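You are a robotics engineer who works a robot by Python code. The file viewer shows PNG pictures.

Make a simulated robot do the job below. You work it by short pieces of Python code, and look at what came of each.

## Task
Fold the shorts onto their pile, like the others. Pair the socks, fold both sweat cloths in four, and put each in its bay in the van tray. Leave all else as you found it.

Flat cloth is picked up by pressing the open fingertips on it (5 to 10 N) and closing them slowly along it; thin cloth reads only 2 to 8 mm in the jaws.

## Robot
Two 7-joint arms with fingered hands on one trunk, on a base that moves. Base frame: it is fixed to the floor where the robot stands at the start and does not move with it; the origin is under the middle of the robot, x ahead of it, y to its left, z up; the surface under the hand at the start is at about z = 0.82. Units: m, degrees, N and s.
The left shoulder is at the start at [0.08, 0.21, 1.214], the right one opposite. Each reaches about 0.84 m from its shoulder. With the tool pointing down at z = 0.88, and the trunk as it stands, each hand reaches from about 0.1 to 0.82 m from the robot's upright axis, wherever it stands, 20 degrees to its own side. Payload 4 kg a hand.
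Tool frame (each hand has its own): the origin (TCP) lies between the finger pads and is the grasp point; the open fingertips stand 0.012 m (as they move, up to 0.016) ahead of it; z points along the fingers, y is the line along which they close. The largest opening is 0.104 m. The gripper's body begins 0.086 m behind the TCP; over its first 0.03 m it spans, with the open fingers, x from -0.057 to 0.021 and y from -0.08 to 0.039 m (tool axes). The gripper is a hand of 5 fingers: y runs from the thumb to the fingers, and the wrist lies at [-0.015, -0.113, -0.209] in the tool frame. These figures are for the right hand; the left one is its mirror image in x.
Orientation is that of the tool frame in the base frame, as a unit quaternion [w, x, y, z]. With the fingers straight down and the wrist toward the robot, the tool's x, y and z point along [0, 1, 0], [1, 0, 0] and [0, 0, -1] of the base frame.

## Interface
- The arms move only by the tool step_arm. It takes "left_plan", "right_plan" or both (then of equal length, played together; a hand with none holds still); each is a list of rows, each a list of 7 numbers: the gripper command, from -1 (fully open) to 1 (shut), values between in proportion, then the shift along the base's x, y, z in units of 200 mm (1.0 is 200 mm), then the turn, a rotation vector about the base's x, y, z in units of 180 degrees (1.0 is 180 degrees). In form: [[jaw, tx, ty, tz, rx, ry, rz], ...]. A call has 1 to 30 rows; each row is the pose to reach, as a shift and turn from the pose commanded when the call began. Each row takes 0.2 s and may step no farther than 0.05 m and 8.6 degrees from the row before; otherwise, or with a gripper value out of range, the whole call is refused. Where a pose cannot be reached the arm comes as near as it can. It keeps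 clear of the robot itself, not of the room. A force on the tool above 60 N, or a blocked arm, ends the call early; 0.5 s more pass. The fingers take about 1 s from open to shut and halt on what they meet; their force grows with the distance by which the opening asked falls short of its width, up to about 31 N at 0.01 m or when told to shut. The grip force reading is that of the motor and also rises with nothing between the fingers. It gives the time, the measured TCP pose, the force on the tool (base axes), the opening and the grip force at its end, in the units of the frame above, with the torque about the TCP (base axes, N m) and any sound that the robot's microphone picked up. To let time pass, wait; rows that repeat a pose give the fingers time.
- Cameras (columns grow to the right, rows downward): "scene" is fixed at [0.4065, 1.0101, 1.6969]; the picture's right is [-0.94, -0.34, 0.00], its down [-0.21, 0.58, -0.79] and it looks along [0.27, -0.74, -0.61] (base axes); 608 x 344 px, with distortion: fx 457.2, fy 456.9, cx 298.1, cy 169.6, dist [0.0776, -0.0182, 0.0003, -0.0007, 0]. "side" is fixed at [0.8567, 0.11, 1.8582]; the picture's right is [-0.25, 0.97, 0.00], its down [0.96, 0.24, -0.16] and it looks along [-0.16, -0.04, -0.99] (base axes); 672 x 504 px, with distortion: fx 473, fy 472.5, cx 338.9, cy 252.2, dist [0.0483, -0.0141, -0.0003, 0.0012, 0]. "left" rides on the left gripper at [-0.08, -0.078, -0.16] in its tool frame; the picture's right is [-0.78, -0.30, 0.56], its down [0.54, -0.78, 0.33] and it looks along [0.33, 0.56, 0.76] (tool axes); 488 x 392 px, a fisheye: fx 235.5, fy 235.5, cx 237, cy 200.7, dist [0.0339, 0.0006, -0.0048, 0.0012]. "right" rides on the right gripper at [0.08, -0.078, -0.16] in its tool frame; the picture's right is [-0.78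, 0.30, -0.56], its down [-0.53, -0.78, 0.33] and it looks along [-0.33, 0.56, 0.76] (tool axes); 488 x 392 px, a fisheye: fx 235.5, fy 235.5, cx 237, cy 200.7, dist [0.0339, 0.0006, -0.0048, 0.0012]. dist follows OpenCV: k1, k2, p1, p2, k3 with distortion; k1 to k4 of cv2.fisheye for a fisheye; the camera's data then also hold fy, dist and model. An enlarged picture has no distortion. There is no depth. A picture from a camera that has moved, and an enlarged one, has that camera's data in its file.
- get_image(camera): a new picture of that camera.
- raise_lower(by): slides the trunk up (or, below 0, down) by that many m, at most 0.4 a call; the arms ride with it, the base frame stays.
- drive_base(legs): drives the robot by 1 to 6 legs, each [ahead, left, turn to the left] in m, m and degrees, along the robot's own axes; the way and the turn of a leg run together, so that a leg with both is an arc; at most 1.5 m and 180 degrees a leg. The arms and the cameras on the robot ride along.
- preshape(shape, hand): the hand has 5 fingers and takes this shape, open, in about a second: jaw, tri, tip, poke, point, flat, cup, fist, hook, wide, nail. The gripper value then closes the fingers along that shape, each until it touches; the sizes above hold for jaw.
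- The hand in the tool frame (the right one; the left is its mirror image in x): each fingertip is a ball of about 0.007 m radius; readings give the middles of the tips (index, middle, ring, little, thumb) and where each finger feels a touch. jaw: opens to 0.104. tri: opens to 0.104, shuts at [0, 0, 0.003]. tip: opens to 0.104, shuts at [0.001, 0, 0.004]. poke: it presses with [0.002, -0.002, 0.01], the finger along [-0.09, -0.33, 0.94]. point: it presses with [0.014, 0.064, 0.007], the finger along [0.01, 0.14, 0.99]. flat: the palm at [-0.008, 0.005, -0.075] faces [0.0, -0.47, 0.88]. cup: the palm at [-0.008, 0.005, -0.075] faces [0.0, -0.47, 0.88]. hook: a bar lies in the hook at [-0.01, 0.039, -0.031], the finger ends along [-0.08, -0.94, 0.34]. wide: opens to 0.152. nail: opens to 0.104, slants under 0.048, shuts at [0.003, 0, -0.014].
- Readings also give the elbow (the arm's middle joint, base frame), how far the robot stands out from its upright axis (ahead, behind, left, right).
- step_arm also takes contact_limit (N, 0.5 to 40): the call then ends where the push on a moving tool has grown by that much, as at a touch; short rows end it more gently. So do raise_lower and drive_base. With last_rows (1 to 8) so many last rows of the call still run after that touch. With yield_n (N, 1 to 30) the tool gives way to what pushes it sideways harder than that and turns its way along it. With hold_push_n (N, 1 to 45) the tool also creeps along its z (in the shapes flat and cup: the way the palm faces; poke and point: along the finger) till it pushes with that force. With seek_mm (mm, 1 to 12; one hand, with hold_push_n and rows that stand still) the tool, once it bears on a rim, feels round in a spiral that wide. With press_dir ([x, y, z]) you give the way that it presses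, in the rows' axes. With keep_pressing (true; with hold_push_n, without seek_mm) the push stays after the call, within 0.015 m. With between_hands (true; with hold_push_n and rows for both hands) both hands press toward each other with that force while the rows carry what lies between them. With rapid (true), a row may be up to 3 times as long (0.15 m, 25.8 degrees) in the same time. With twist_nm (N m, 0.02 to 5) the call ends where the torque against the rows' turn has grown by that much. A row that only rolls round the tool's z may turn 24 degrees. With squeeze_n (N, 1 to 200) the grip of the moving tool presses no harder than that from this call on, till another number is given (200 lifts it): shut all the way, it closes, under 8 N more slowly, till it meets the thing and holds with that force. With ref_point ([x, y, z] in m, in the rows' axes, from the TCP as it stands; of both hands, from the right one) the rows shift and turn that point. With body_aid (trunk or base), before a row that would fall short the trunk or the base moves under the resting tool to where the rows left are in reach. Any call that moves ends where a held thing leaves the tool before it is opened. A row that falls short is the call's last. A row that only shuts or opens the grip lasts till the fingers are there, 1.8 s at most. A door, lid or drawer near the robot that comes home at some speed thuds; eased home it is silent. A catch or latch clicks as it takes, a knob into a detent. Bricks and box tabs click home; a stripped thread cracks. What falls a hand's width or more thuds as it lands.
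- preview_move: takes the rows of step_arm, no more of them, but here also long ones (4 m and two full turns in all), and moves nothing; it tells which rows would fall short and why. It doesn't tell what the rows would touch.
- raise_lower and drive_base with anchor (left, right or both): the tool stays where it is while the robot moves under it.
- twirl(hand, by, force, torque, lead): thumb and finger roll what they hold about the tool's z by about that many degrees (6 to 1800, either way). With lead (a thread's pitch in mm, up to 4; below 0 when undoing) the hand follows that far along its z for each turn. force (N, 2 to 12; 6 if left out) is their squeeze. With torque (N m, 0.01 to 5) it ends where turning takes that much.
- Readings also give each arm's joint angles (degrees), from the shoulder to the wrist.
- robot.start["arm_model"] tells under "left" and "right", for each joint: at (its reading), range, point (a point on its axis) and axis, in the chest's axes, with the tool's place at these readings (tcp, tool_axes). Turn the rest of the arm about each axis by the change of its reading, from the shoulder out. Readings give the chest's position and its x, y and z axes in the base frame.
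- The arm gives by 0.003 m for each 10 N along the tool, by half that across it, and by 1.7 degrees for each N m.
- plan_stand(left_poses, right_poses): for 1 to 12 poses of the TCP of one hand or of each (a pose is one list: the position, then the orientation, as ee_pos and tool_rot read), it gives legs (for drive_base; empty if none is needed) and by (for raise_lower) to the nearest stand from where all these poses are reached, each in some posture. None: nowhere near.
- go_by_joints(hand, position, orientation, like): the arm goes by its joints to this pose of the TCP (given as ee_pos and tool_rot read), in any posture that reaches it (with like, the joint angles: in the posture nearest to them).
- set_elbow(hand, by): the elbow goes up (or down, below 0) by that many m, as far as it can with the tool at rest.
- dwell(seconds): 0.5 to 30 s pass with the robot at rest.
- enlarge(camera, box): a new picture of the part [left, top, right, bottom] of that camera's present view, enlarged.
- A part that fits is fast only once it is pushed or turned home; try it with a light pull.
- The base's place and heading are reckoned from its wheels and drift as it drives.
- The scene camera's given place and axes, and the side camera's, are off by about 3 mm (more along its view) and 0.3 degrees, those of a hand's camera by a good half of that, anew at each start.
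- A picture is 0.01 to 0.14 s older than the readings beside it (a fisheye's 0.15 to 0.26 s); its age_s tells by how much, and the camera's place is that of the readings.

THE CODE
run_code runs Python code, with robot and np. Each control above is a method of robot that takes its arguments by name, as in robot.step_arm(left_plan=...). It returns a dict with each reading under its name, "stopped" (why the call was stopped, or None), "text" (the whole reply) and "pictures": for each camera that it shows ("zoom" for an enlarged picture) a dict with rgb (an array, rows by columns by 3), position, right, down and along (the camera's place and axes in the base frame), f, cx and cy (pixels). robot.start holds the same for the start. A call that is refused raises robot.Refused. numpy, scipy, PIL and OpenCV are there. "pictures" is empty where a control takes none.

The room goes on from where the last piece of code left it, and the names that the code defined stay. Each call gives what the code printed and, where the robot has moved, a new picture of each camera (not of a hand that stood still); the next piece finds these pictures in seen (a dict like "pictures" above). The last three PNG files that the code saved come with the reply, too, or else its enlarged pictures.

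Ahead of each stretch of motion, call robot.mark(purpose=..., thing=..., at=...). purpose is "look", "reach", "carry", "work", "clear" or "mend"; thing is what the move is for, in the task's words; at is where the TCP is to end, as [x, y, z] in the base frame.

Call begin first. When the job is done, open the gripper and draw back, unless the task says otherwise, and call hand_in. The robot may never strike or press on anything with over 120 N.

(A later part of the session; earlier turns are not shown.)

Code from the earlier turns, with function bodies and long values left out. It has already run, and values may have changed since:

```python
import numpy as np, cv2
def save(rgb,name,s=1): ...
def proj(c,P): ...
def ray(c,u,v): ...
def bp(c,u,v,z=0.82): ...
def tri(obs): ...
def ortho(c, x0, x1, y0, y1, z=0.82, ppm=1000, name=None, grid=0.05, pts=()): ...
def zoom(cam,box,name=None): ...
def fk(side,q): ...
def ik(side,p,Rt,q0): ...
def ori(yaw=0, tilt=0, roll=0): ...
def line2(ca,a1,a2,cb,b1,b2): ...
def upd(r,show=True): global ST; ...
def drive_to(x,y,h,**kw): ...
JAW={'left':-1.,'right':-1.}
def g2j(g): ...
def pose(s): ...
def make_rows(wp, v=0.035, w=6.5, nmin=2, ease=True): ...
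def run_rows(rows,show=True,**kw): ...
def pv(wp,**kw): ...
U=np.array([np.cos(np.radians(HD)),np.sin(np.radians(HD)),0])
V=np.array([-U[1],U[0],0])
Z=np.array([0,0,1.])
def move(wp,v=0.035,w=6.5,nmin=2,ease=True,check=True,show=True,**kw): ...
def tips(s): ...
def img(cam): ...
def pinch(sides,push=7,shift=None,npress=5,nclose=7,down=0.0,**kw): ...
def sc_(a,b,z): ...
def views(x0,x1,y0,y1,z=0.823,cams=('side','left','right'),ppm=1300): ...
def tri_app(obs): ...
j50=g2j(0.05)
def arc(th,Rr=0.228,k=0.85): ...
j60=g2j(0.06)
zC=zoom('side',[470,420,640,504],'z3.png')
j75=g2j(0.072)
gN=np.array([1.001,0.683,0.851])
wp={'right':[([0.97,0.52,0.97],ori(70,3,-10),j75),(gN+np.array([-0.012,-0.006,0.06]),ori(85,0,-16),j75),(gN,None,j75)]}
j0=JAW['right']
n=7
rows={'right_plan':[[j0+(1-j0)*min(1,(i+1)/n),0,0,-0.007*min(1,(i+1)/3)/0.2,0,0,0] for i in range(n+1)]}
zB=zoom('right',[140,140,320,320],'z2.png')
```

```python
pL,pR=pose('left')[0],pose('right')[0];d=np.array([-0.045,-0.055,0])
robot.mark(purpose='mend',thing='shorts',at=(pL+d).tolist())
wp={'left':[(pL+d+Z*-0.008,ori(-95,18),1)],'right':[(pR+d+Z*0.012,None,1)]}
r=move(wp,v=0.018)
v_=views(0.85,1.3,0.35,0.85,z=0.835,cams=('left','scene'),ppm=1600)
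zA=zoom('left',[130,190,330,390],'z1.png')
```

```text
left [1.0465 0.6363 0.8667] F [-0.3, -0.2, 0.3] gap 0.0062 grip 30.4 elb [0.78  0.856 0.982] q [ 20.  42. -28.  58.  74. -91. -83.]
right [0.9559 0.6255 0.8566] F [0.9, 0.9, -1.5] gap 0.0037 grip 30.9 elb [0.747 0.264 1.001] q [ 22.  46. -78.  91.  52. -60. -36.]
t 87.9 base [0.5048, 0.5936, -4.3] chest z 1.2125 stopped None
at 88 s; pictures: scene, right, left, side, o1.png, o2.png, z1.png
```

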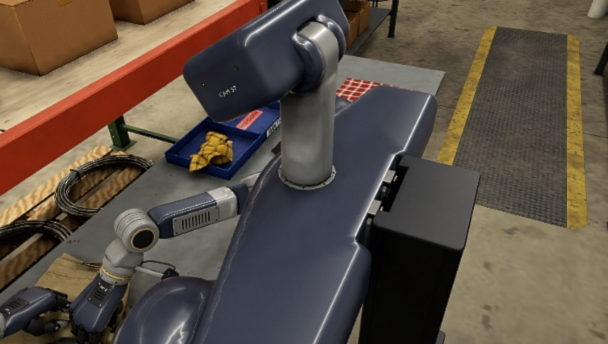

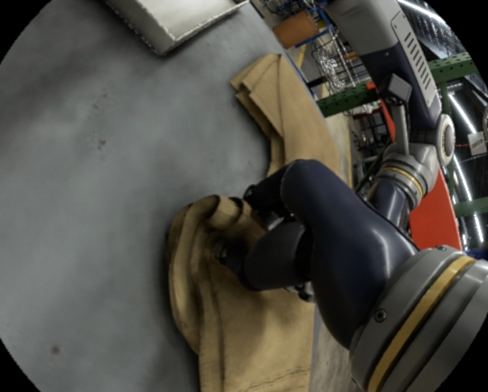

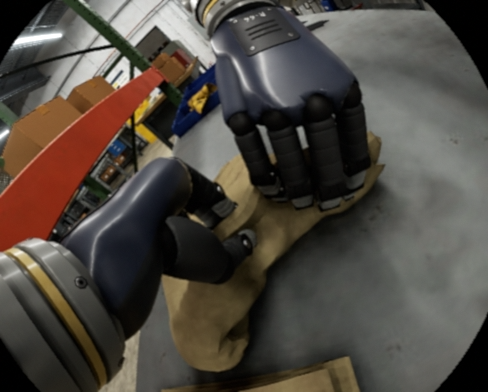

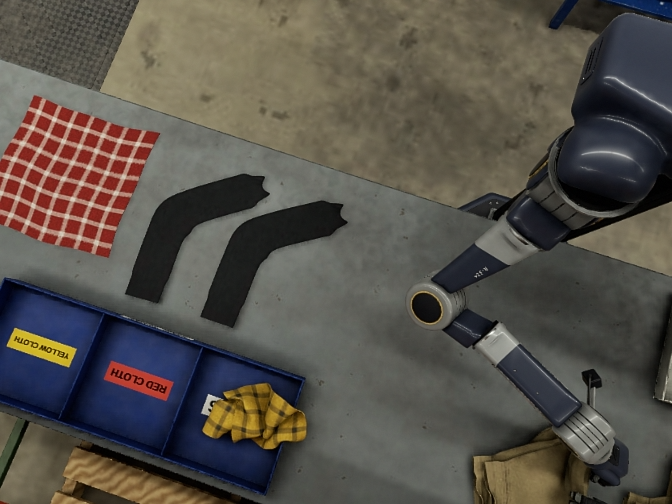

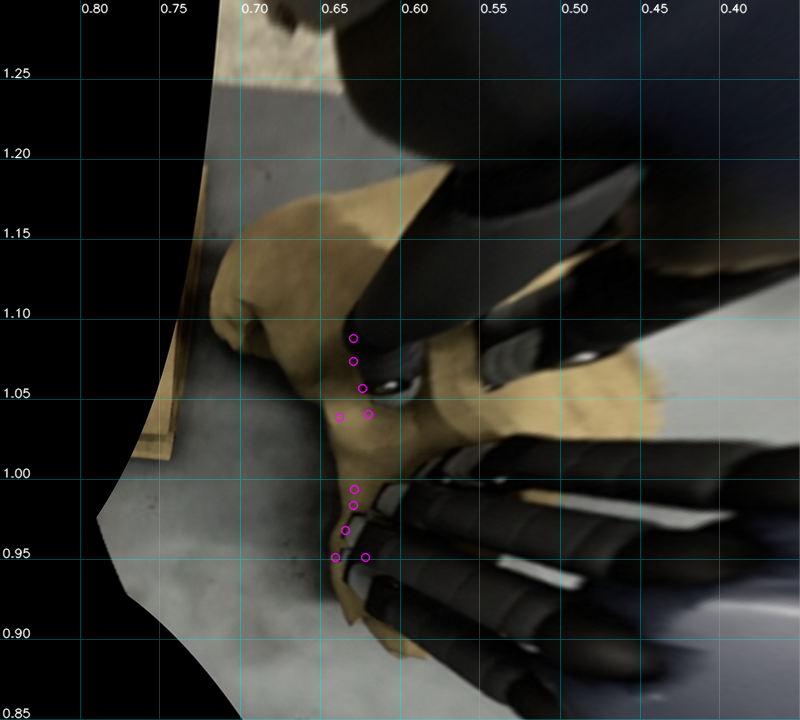

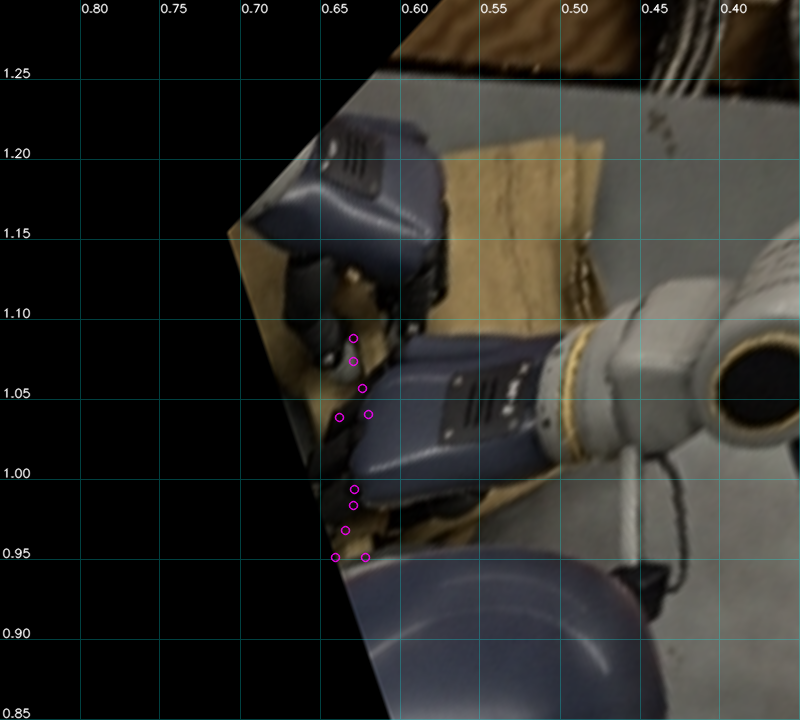

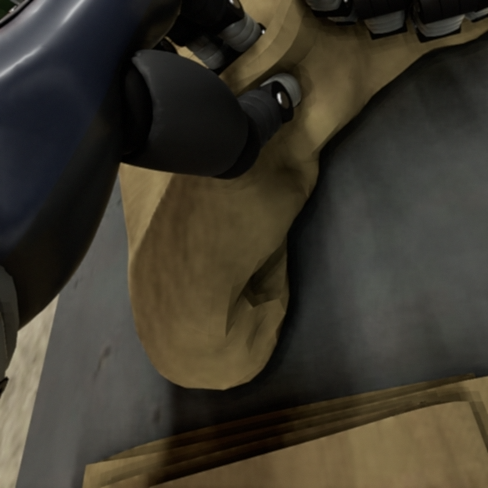

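```python
pL=pose('left')[0]
robot.mark(purpose='mend',thing='shorts',at=[1.12,0.68,0.93])
wp={'left':[(pL+np.array([0.002,0.004,0.006]),None,j50),(pL+np.array([0.012,0.012,0.045]),ori(-95,14,4),j60),([1.12,0.68,0.935],ori(-95,8,14),j75)]}
r=move(wp,v=0.022)
v_=views(0.85,1.3,0.35,0.85,z=0.84,cams=('left','scene'),ppm=1600)
zA=zoom('left',[130,150,380,392],'z1.png')
```

```text
left [1.1184 0.6794 0.9346] F [0.4, -1.1, -0.6] gap 0.0699 grip 0.0 elb [0.818 0.874 1.017] q [ 22.  53. -28.  60.  67. -89. -84.]
right [0.9559 0.6256 0.8568] F [0.7, 0.8, 0.1] gap 0.0034 grip 31.0 elb [0.747 0.264 1.001] q [ 22.  46. -78.  91.  52. -60. -36.]
t 90.0 base [0.5048, 0.5936, -4.3] chest z 1.2125 stopped None
at 90 s; pictures: scene, left, side, o1.png, o2.png, z1.png
```

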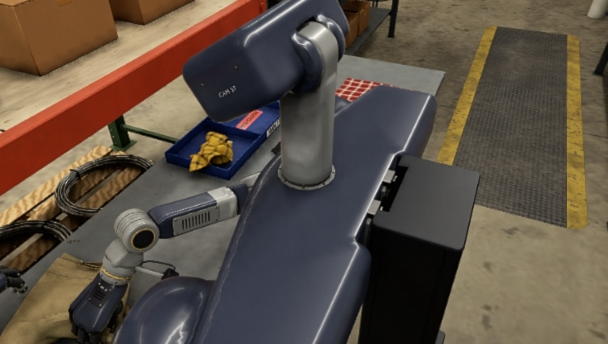

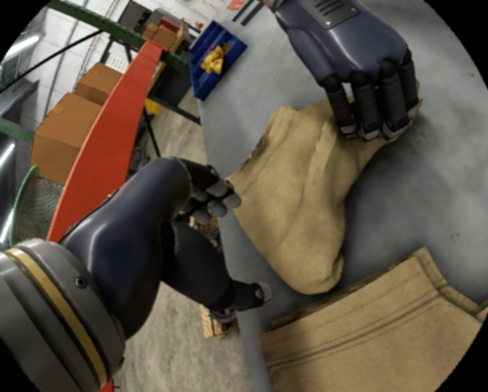

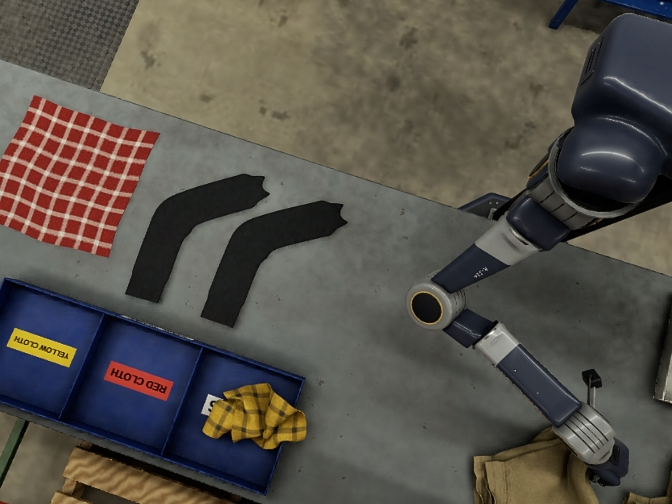

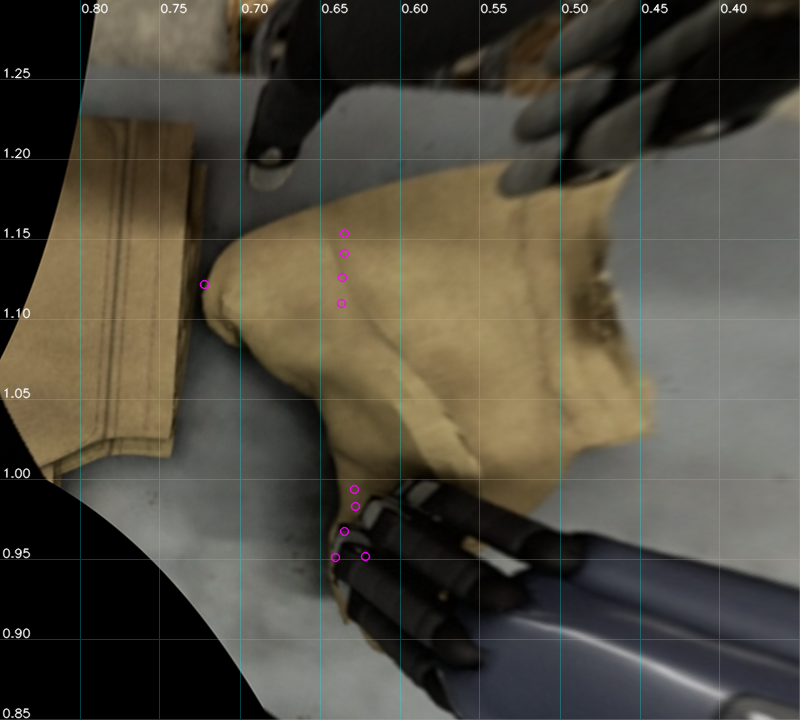

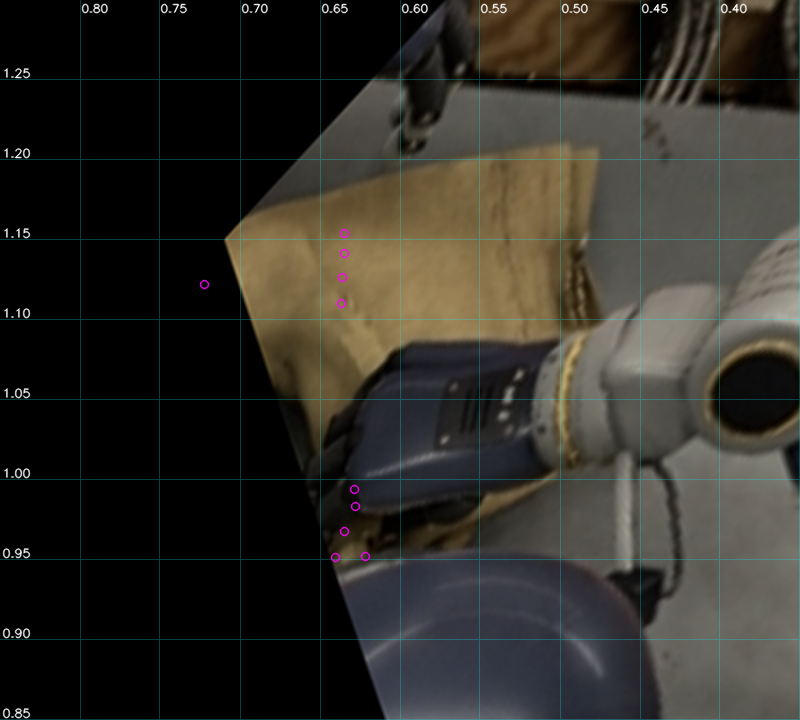

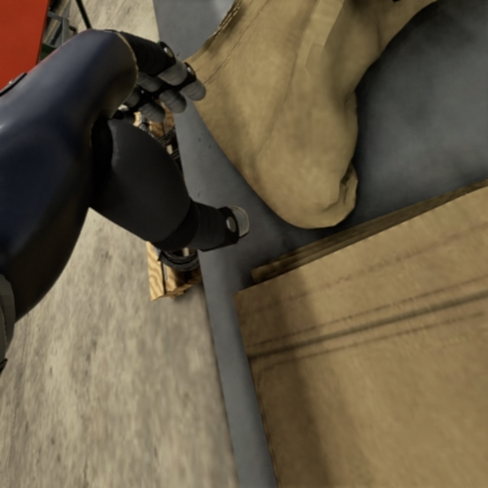

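```python
gF=np.array([1.103,0.684,0.848]);j58=g2j(0.056)
robot.mark(purpose='mend',thing='shorts',at=gF.tolist())
wp={'left':[(gF+np.array([0.002,-0.002,0.04]),ori(-70,7,3),j58),(gF,ori(-68,7,2),j58)]}
r=move(wp,v=0.022)
print(np.round(tips('left'),3))
zA=zoom('left',[150,150,350,350],'z1.png')
```

```text
left [1.1025 0.6863 0.85  ] F [-0.9, -0.2, 0.5] gap 0.0556 grip 0.0 elb [0.766 0.863 0.97 ] q [ 24.  40. -30.  66.  56. -76. -61.]
right [0.9558 0.6256 0.8568] F [0.2, 0.3, 0.0] gap 0.0034 grip 31.1 elb [0.75  0.263 0.998] q [ 22.  46. -78.  91.  52. -60. -36.]
t 91.9 base [0.5048, 0.5936, -4.3] chest z 1.2124 stopped None
[[1.11  0.651 0.85 ]
 [1.127 0.658 0.851]
 [1.142 0.663 0.854]
 [1.153 0.67  0.868]
 [1.089 0.719 0.842]]
at 92 s; pictures: scene, left, side, z1.png
```

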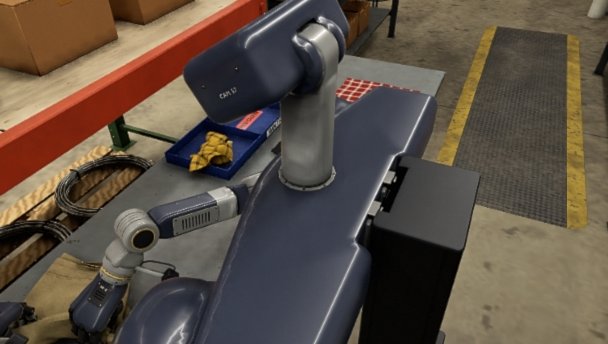

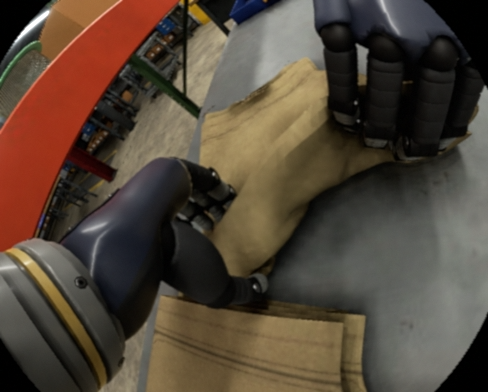

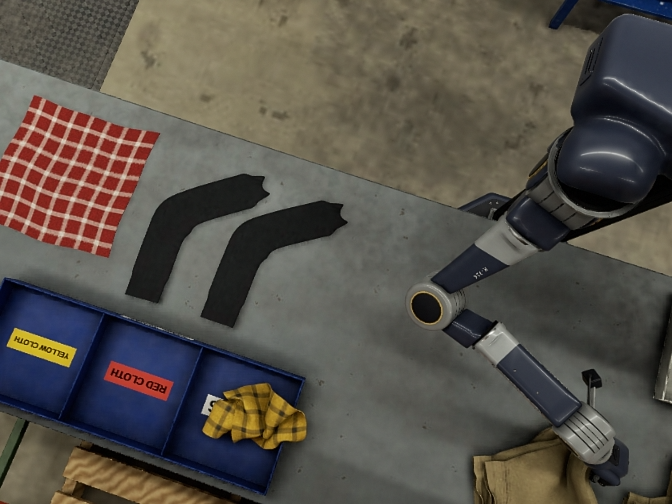

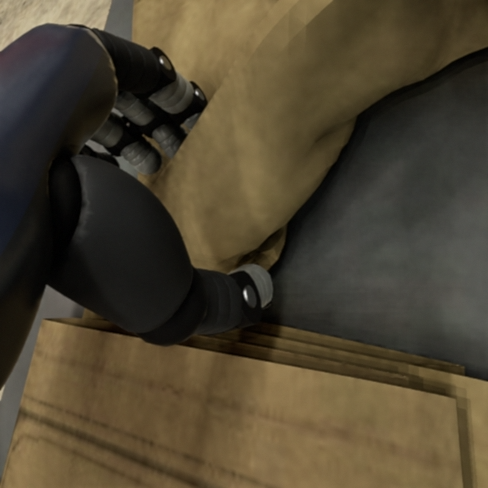

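```python
cd=pose('left')[1][:,1].copy();cd[2]=0;cd/=np.linalg.norm(cd)
r=pinch(['left'],7,shift=cd*0.008,down=0.010,npress=4,nclose=7)
print(np.round(tips('left'),3))
zA=zoom('left',[150,150,350,350],'z1.png')
```

```text
left [1.1065 0.6779 0.8378] F [-0.5, 1.7, 8.3] gap 0.0147 grip 31.0 elb [0.768 0.861 0.972] q [ 22.  40. -30.  63.  56. -74. -62.]
right [0.9558 0.6256 0.8568] F [1.1, 0.1, 0.3] gap 0.0034 grip 31.6 elb [0.75  0.263 0.998] q [ 22.  46. -78.  91.  52. -60. -36.]
t 94.8 base [0.5048, 0.5936, -4.3] chest z 1.2122 stopped None
[[1.108 0.659 0.836]
 [1.123 0.668 0.837]
 [1.137 0.677 0.84 ]
 [1.15  0.683 0.854]
 [1.102 0.678 0.839]]
at 95 s; pictures: scene, left, side, z1.png
```

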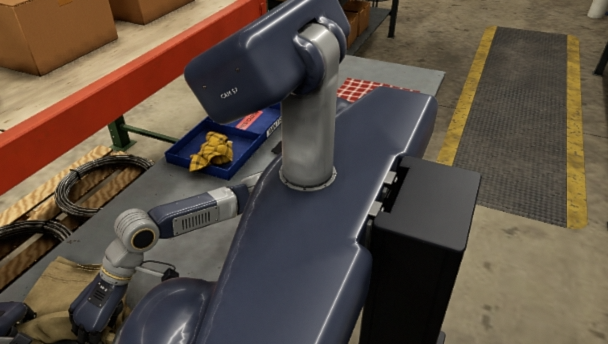

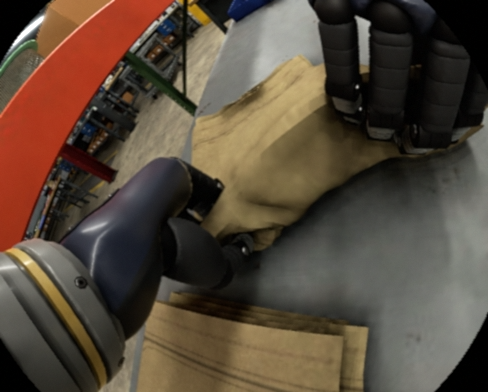

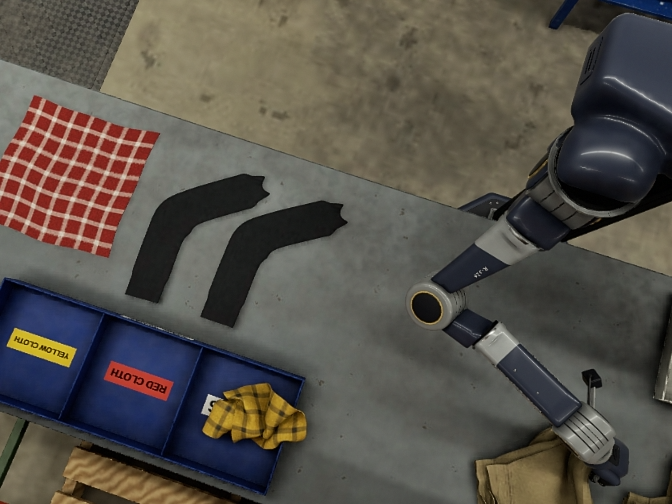

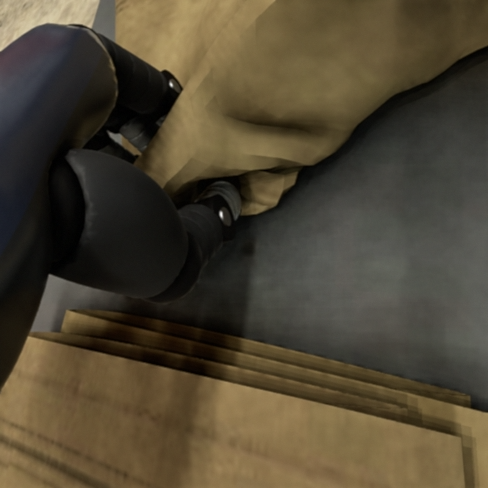

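```python
robot.mark(purpose='carry',thing='shorts',at=[1.152,0.625,1.085])
wp={'left':[([1.11,0.672,0.875],ori(-71,9,4),1),([1.135,0.64,0.97],ori(-83,14,12),1),([1.152,0.625,1.085],ori(-90,18,18),1)],
    'right':[([0.958,0.626,0.885],ori(85,0,-16),1),([0.972,0.635,0.972],ori(85,-2,-18),1),([0.985,0.638,1.085],ori(85,-4,-22),1)]}
pv(wp,v=0.024)
r=move(wp,v=0.024)
zA=zoom('left',[150,120,420,392],'z1.png');zB=zoom('right',[80,140,330,392],'z2.png');zC=zoom('scene',[0,180,200,344],'z3.png')
```

```text
13 rows
{'stopped': None, 'text': 'every row is in reach\nleft fingertips at the last pose, as now bent (base frame): [[1.147, 0.606, 1.081], [1.162, 0.61, 1.086], [1.178, 0.615, 1.092], [1.188, 0.619, 1.108], [1.148, 0.626, 1.081]]\nright fingertips at the last pose, as now bent (base frame): [[0.982, 0.653, 1.076], [0.998, 0.648, 1.084], [1.012, 0.642, 1.094], [1.021, 0.644, 1.112], [0.982, 0.634, 1.082]]', 'every row is in reach': '', 'left fingertips at the last pose, as now bent (base frame)': [[1.147, 0.606, 1.081], [1.162, 0.61, 1.086], [1.178, 0.615, 1.092], [1.188, 0.619, 1.108], [1.148, 0.626, 1.081]], 'right fingertips at the last pose, as now bent (base frame)': [[0.982, 0.653, 1.076], [0.998, 0.648, 1.084], [1.012, 0.642, 1.094], [1.021, 0.644, 1.112], [0.982, 0.634, 1.082]]}
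left [1.1506 0.6254 1.0807] F [-0.8, 0.0, -1.1] gap 0.0067 grip 31.1 elb [0.859 0.853 1.067] q [ 16.  65. -22.  62.  71. -87. -68.]
right [0.9863 0.6378 1.0842] F [-0.1, -0.3, -2.1] gap 0.003 grip 31.3 elb [0.848 0.295 1.133] q [  8.  76. -59.  92.  65. -83. -23.]
t 97.9 base [0.5048, 0.5936, -4.3] chest z 1.2126 stopped None
at 98 s; pictures: scene, right, left, side, z1.png, z2.png, z3.png
```

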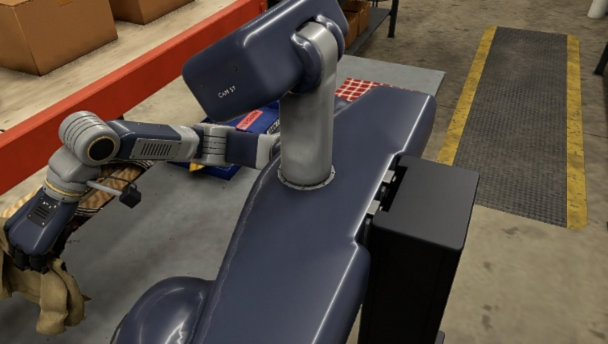

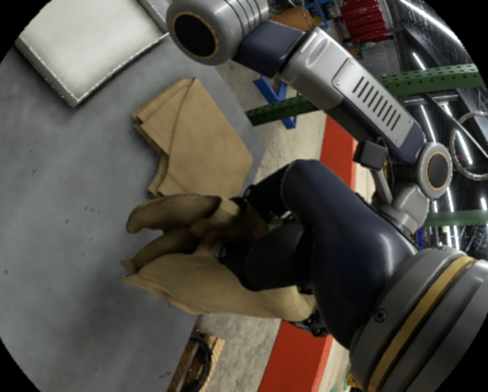

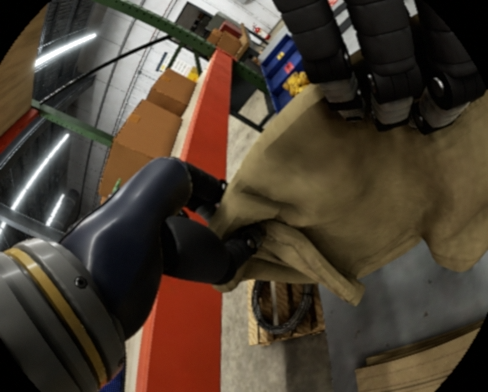

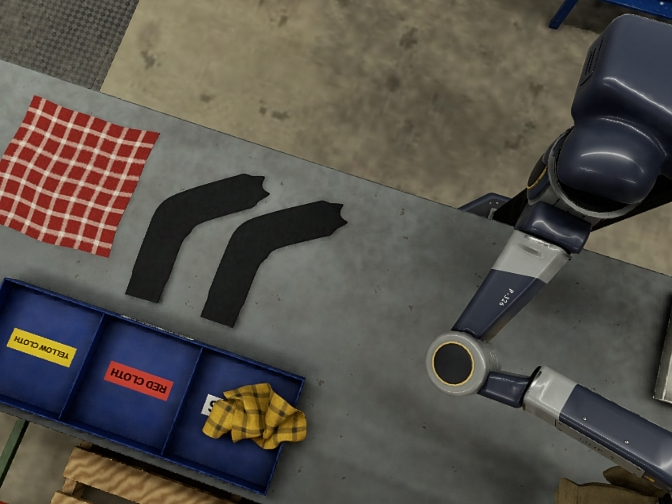

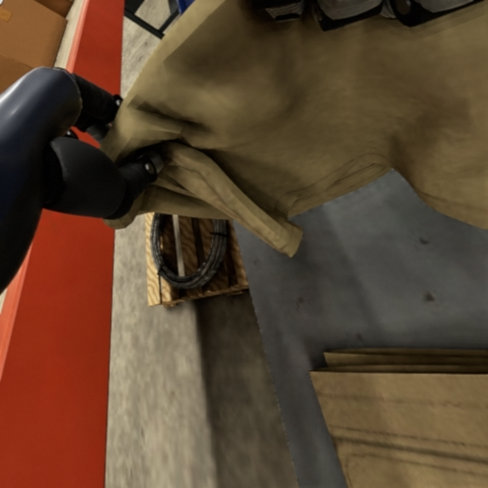

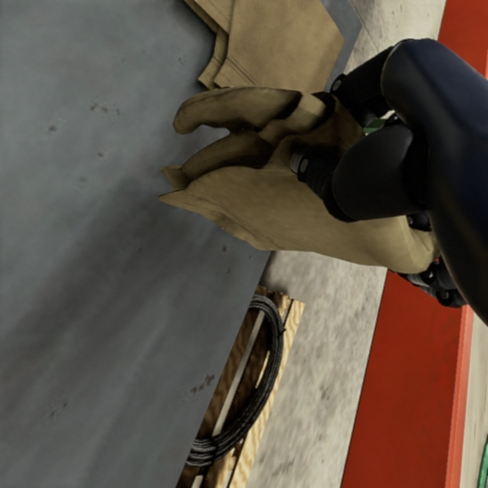

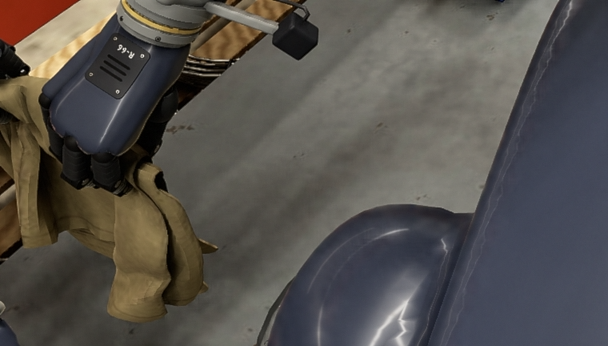

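```python
pL,pR=pose('left')[0],pose('right')[0]
wp={'left':[(pL+U*0.014+Z*0.012,None,1)],'right':[(pR-U*0.014+Z*0.008,None,1)]}
r=move(wp,v=0.005,nmin=4)
zA=zoom('left',[170,90,488,392],'z1.png');zB=zoom('right',[100,160,280,340],'z2.png');zC=zoom('scene',[0,200,140,344],'z3.png')
```

```text
left [1.1622 0.6236 1.0928] F [-12.0, 1.5, -0.7] gap 0.0063 grip 31.3 elb [0.867 0.848 1.089] q [ 15.  69. -23.  56.  73. -87. -70.]
right [0.9789 0.6378 1.0936] F [12.6, -2.3, -1.0] gap 0.0025 grip 30.8 elb [0.847 0.297 1.138] q [  8.  77. -58.  94.  65. -85. -21.]
t 101.5 base [0.5048, 0.5936, -4.3] chest z 1.2121 stopped None
at 102 s; pictures: scene, right, left, side, z1.png, z2.png, z3.png
```

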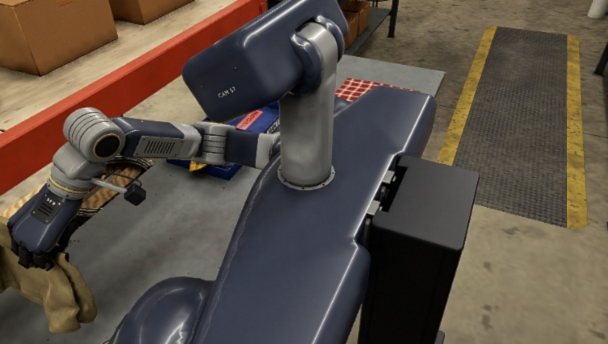

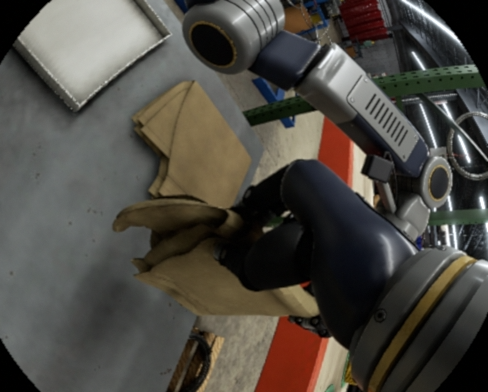

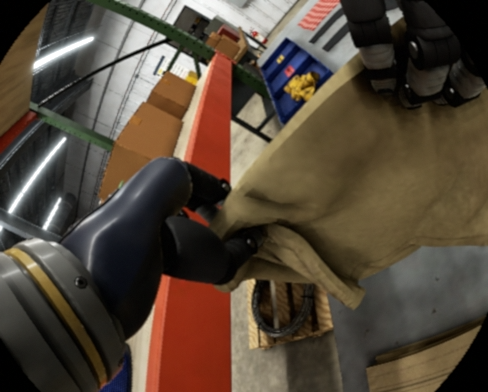

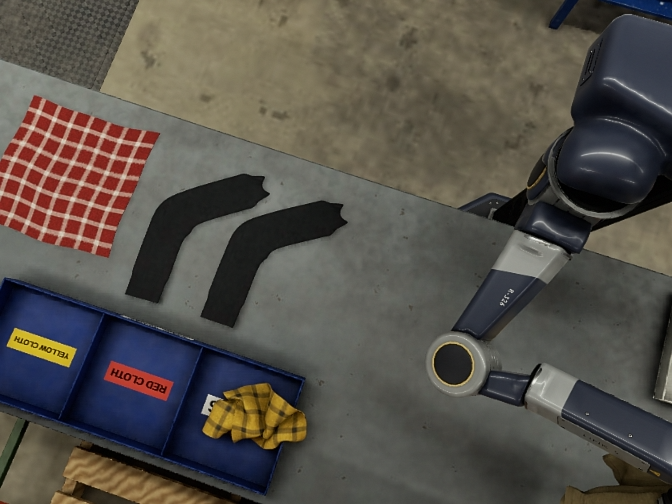

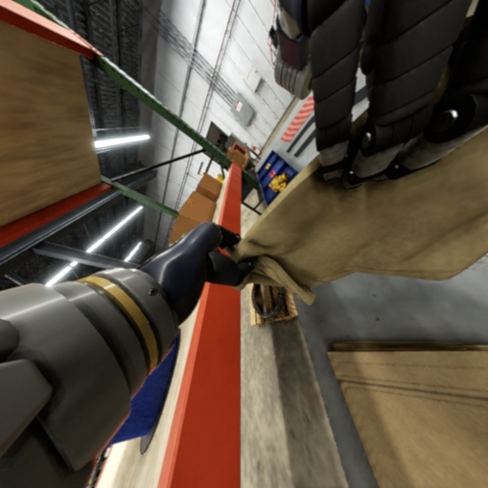

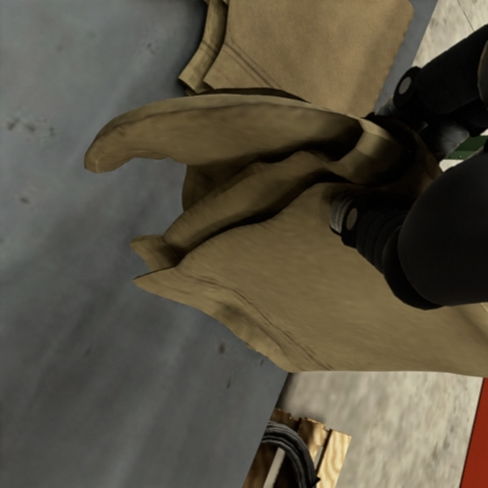

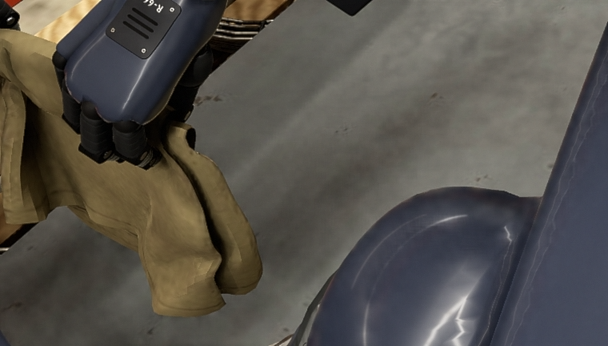

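```python
robot.mark(purpose='carry',thing='shorts',at=[1.19,0.83,1.025])
wp={'left':[([1.162,0.635,1.08],None,1),([1.168,0.675,1.025],ori(-93,18,18),1)],
    'right':[([0.986,0.649,1.08],None,1),([0.992,0.689,1.025],ori(85,-8,-20),1)]}
r=move(wp,v=0.02)
r=drive_to(0.53,0.745,-4.3)
zA=zoom('left',[170,120,420,392],'z1.png');zB=zoom('right',[80,140,330,392],'z2.png');zC=zoom('side',[560,400,672,504],'z3.png')
```

```text
left [1.1699 0.675  1.0254] F [-8.1, 2.2, -0.2] gap 0.0059 grip 31.6 elb [0.847 0.867 1.057] q [ 19.  63. -21.  51.  74. -87. -84.]
right [0.9901 0.6891 1.0237] F [8.4, -1.1, -0.5] gap 0.0023 grip 31.4 elb [0.852 0.341 1.125] q [ -1.  74. -65.  83.  61. -79. -22.]
t 103.6 base [0.5048, 0.5936, -4.3] chest z 1.213 stopped None
left [1.1966 0.8321 1.0252] F [-8.9, 2.3, -0.7] gap 0.0059 grip 31.0 elb [0.878 1.022 1.061] q [ 19.  63. -21.  51.  74. -88. -84.]
right [1.016  0.8452 1.0222] F [9.1, -0.6, -0.8] gap 0.0023 grip 31.1 elb [0.882 0.495 1.123] q [ -1.  74. -65.  83.  61. -79. -22.]
t 105.5 base [0.5308, 0.7472, -4.6] chest z 1.2137 stopped None
at 106 s; pictures: scene, right, left, side, z1.png, z2.png, z3.png
```

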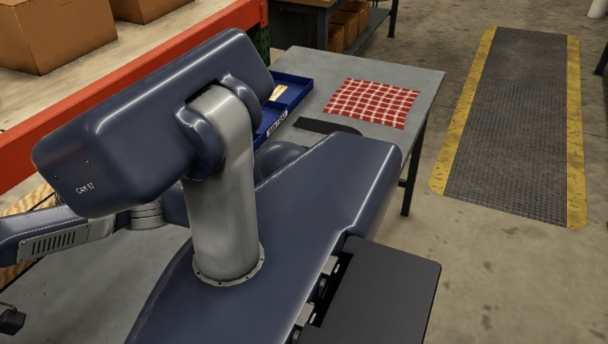

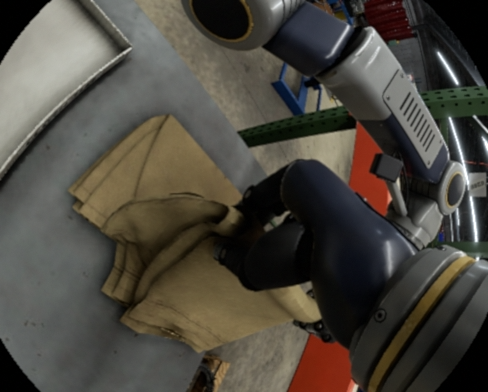

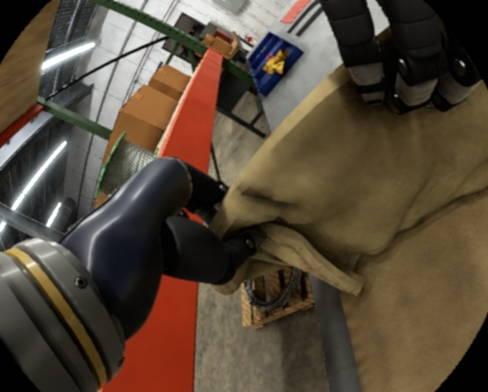

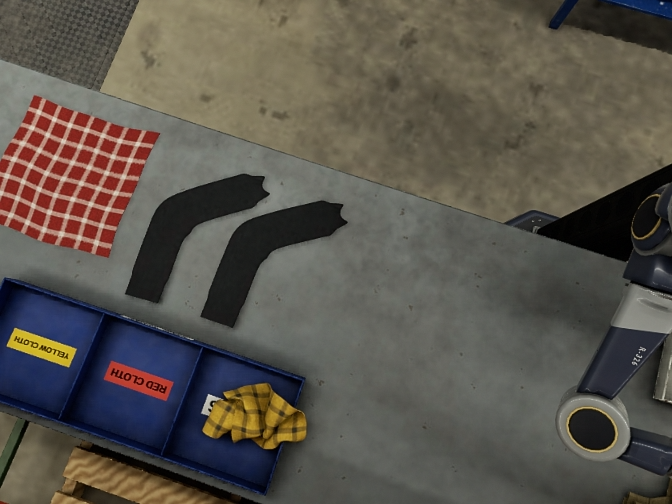

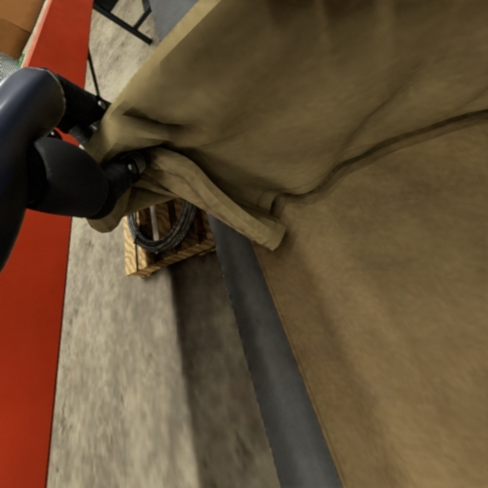

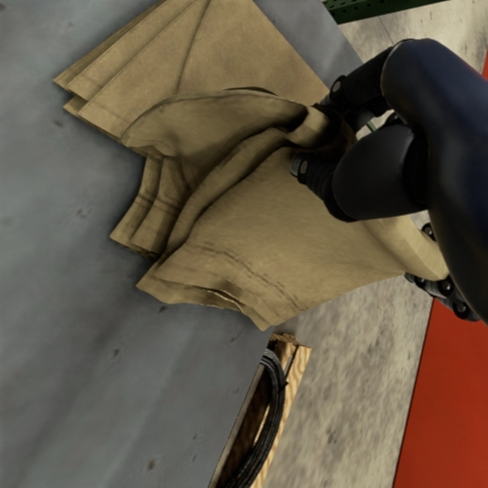

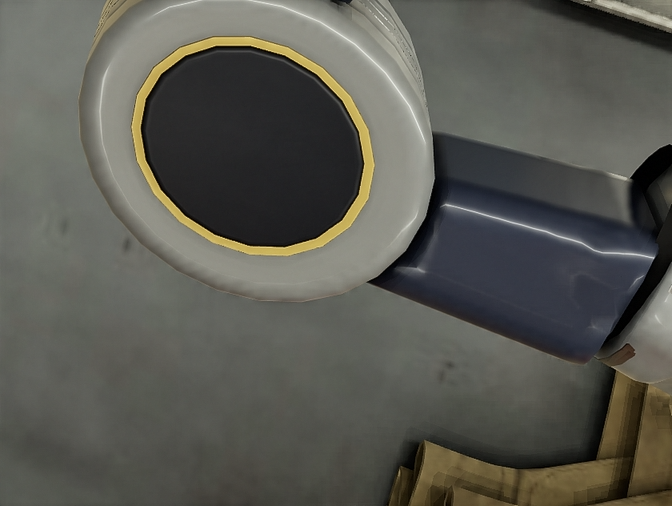

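```python
ortho(seen['left'],0.85,1.35,0.6,1.1,z=0.853,name='o1.png',ppm=1500,pts=np.r_[tips('left'),tips('right')])
ortho(seen['right'],0.85,1.35,0.6,1.1,z=0.853,name='o2.png',ppm=1500,pts=np.r_[tips('left'),tips('right')])
```

```text
at 106 s; pictures: o1.png, o2.png
```

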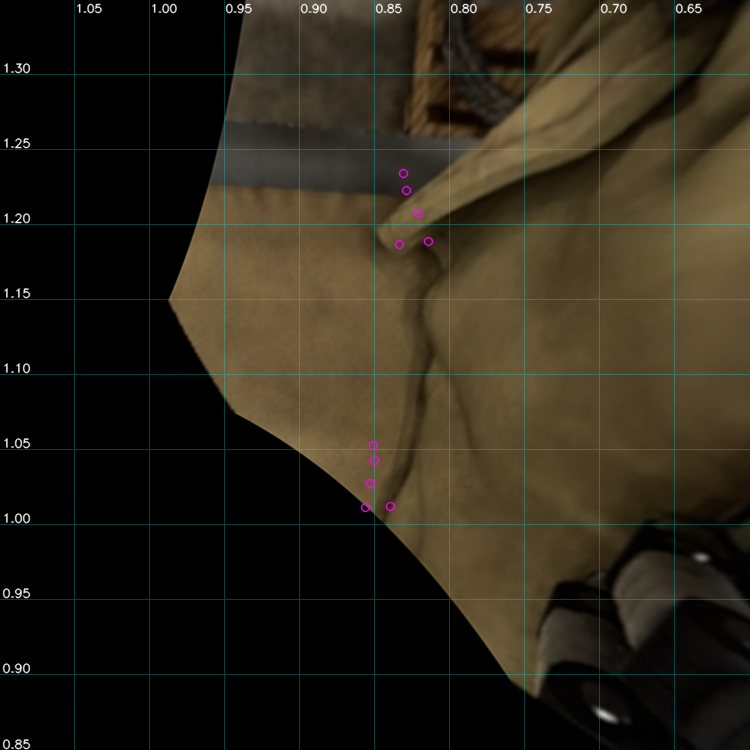

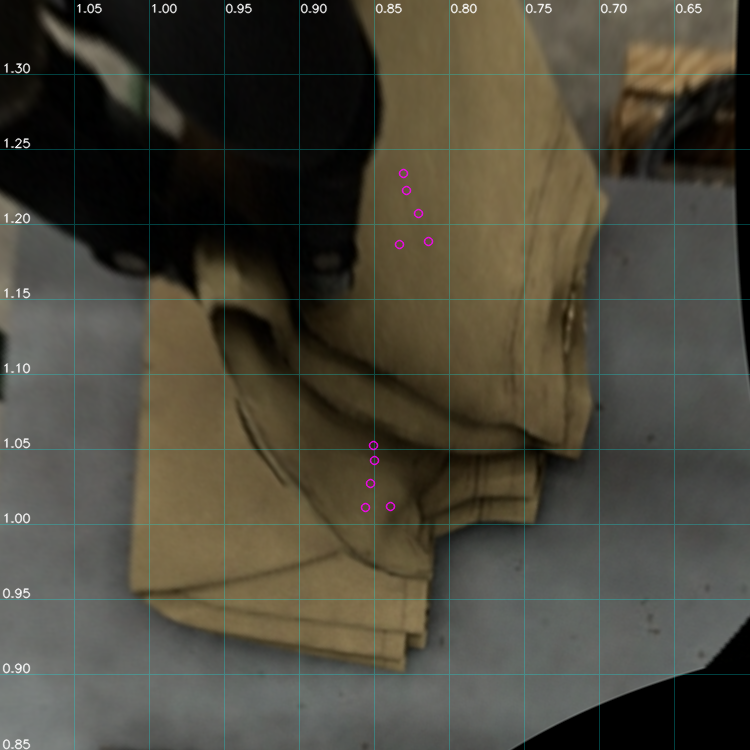

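```python
robot.mark(purpose='carry',thing='shorts',at=[1.17,0.958,0.892])
wp={'left':[([1.180,0.875,1.003],None,1),([1.173,0.925,0.95],None,1),([1.171,0.956,0.893],ori(-93,18,16),1)],
    'right':[([1.004,0.889,1.003],None,1),([0.997,0.939,0.95],None,1),([0.995,0.970,0.893],ori(85,-12,-18),1)]}
r=move(wp,v=0.02)
zA=zoom('left',[150,120,420,392],'z1.png');zB=zoom('right',[80,140,330,392],'z2.png')
ortho(img('right'),0.85,1.35,0.6,1.1,z=0.865,name='o2.png',ppm=1500,pts=np.r_[tips('left'),tips('right')])
```

```text
left [1.1683 0.953  0.8922] F [-1.3, 1.3, 0.0] gap 0.0055 grip 31.1 elb [0.84  1.06  1.033] q [  30.   56.  -20.   37.   73.  -92. -108.]
right [0.9941 0.9687 0.894 ] F [2.1, -1.0, -1.0] gap 0.0018 grip 30.8 elb [0.858 0.61  1.098] q [-26.  68. -71.  55.  52. -64. -18.]
t 108.5 base [0.5307, 0.7472, -4.6] chest z 1.214 stopped None
at 109 s; pictures: scene, right, left, side, z1.png, z2.png, o2.png
```

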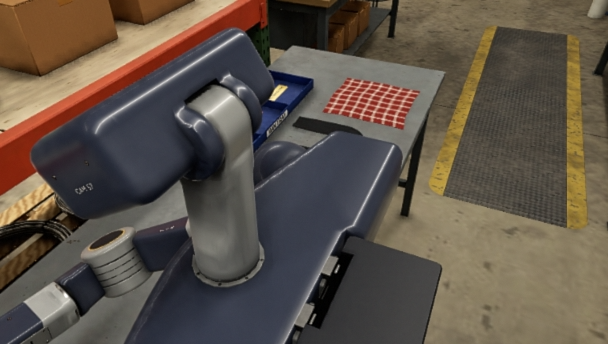

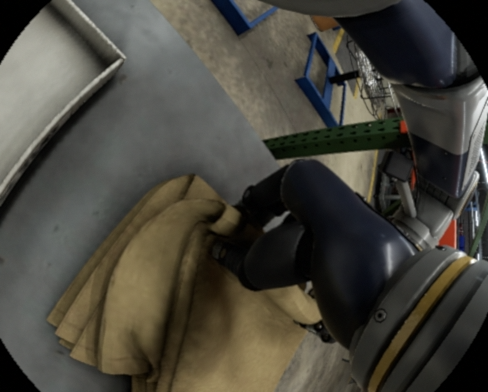

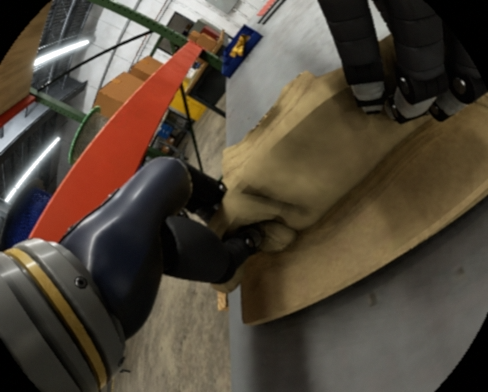

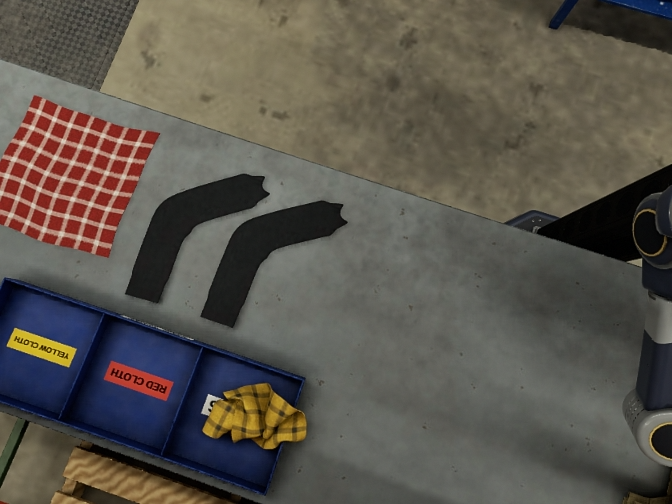

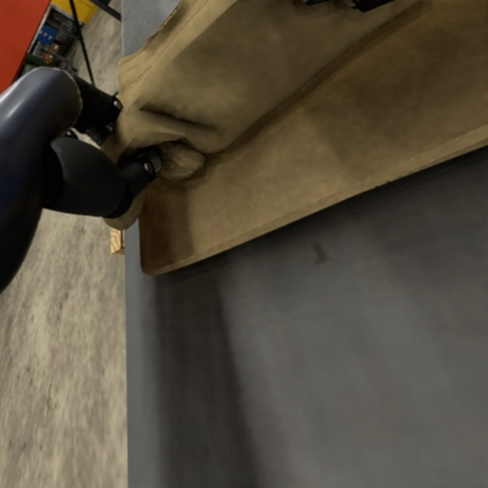

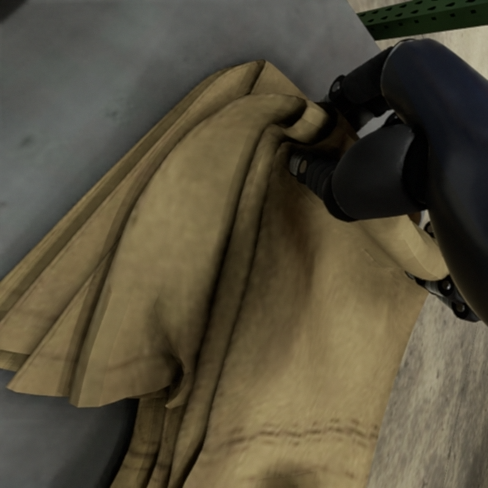

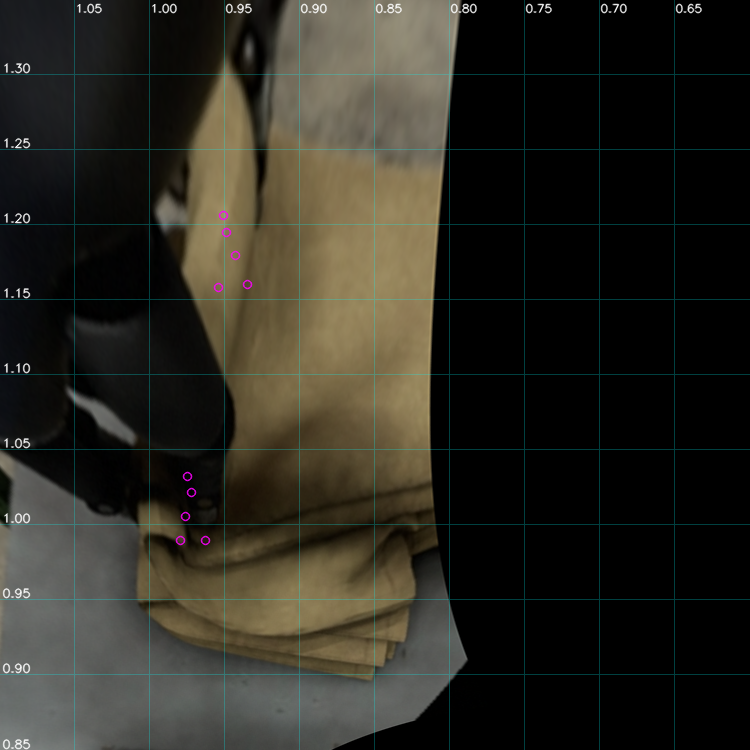

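```python
pL,pR=pose('left')[0],pose('right')[0]
robot.mark(purpose='clear',thing='shorts',at=[1.12,1.0,0.99])
j45=g2j(0.045)
wp={'left':[(pL+V*0.015-Z*0.003,None,j45),(pL+V*0.05-Z*0.003-U*0.004,ori(-91,12,18),j45)],
    'right':[(pR+V*0.015-Z*0.003,None,j45),(pR+V*0.05-Z*0.003,ori(85,-8,-18),j45)]}
r=move(wp,v=0.011,show=False)
pL,pR=pose('left')[0],pose('right')[0]
wp={'left':[(pL+Z*0.04,None,j45),(pL+np.array([-0.03,0.0,0.11]),ori(-70,12,14),j45)],
    'right':[(pR+Z*0.04-U*0.005,None,j45),(np.array([0.95,0.80,1.02]),ori(60,0,-8),j45)]}
r=move(wp,v=0.035)
v_=views(0.85,1.35,0.6,1.1,z=0.865,cams=('left','right'),ppm=1500)
```

```text
left [1.1397 1.0044 0.9999] F [0.1, 0.1, -0.8] gap 0.0461 grip 0.2 elb [0.804 1.086 1.014] q [ 40.  52. -20.  72.  65. -94. -72.]
right [0.9497 0.7998 1.0193] F [0.3, 0.7, 0.6] gap 0.0462 grip 0.1 elb [0.85  0.45  1.077] q [  9.  64. -64. 105.  50. -86.  13.]
t 113.7 base [0.5307, 0.7472, -4.6] chest z 1.2124 stopped None
at 114 s; pictures: scene, right, left, side, o1.png, o2.png
```

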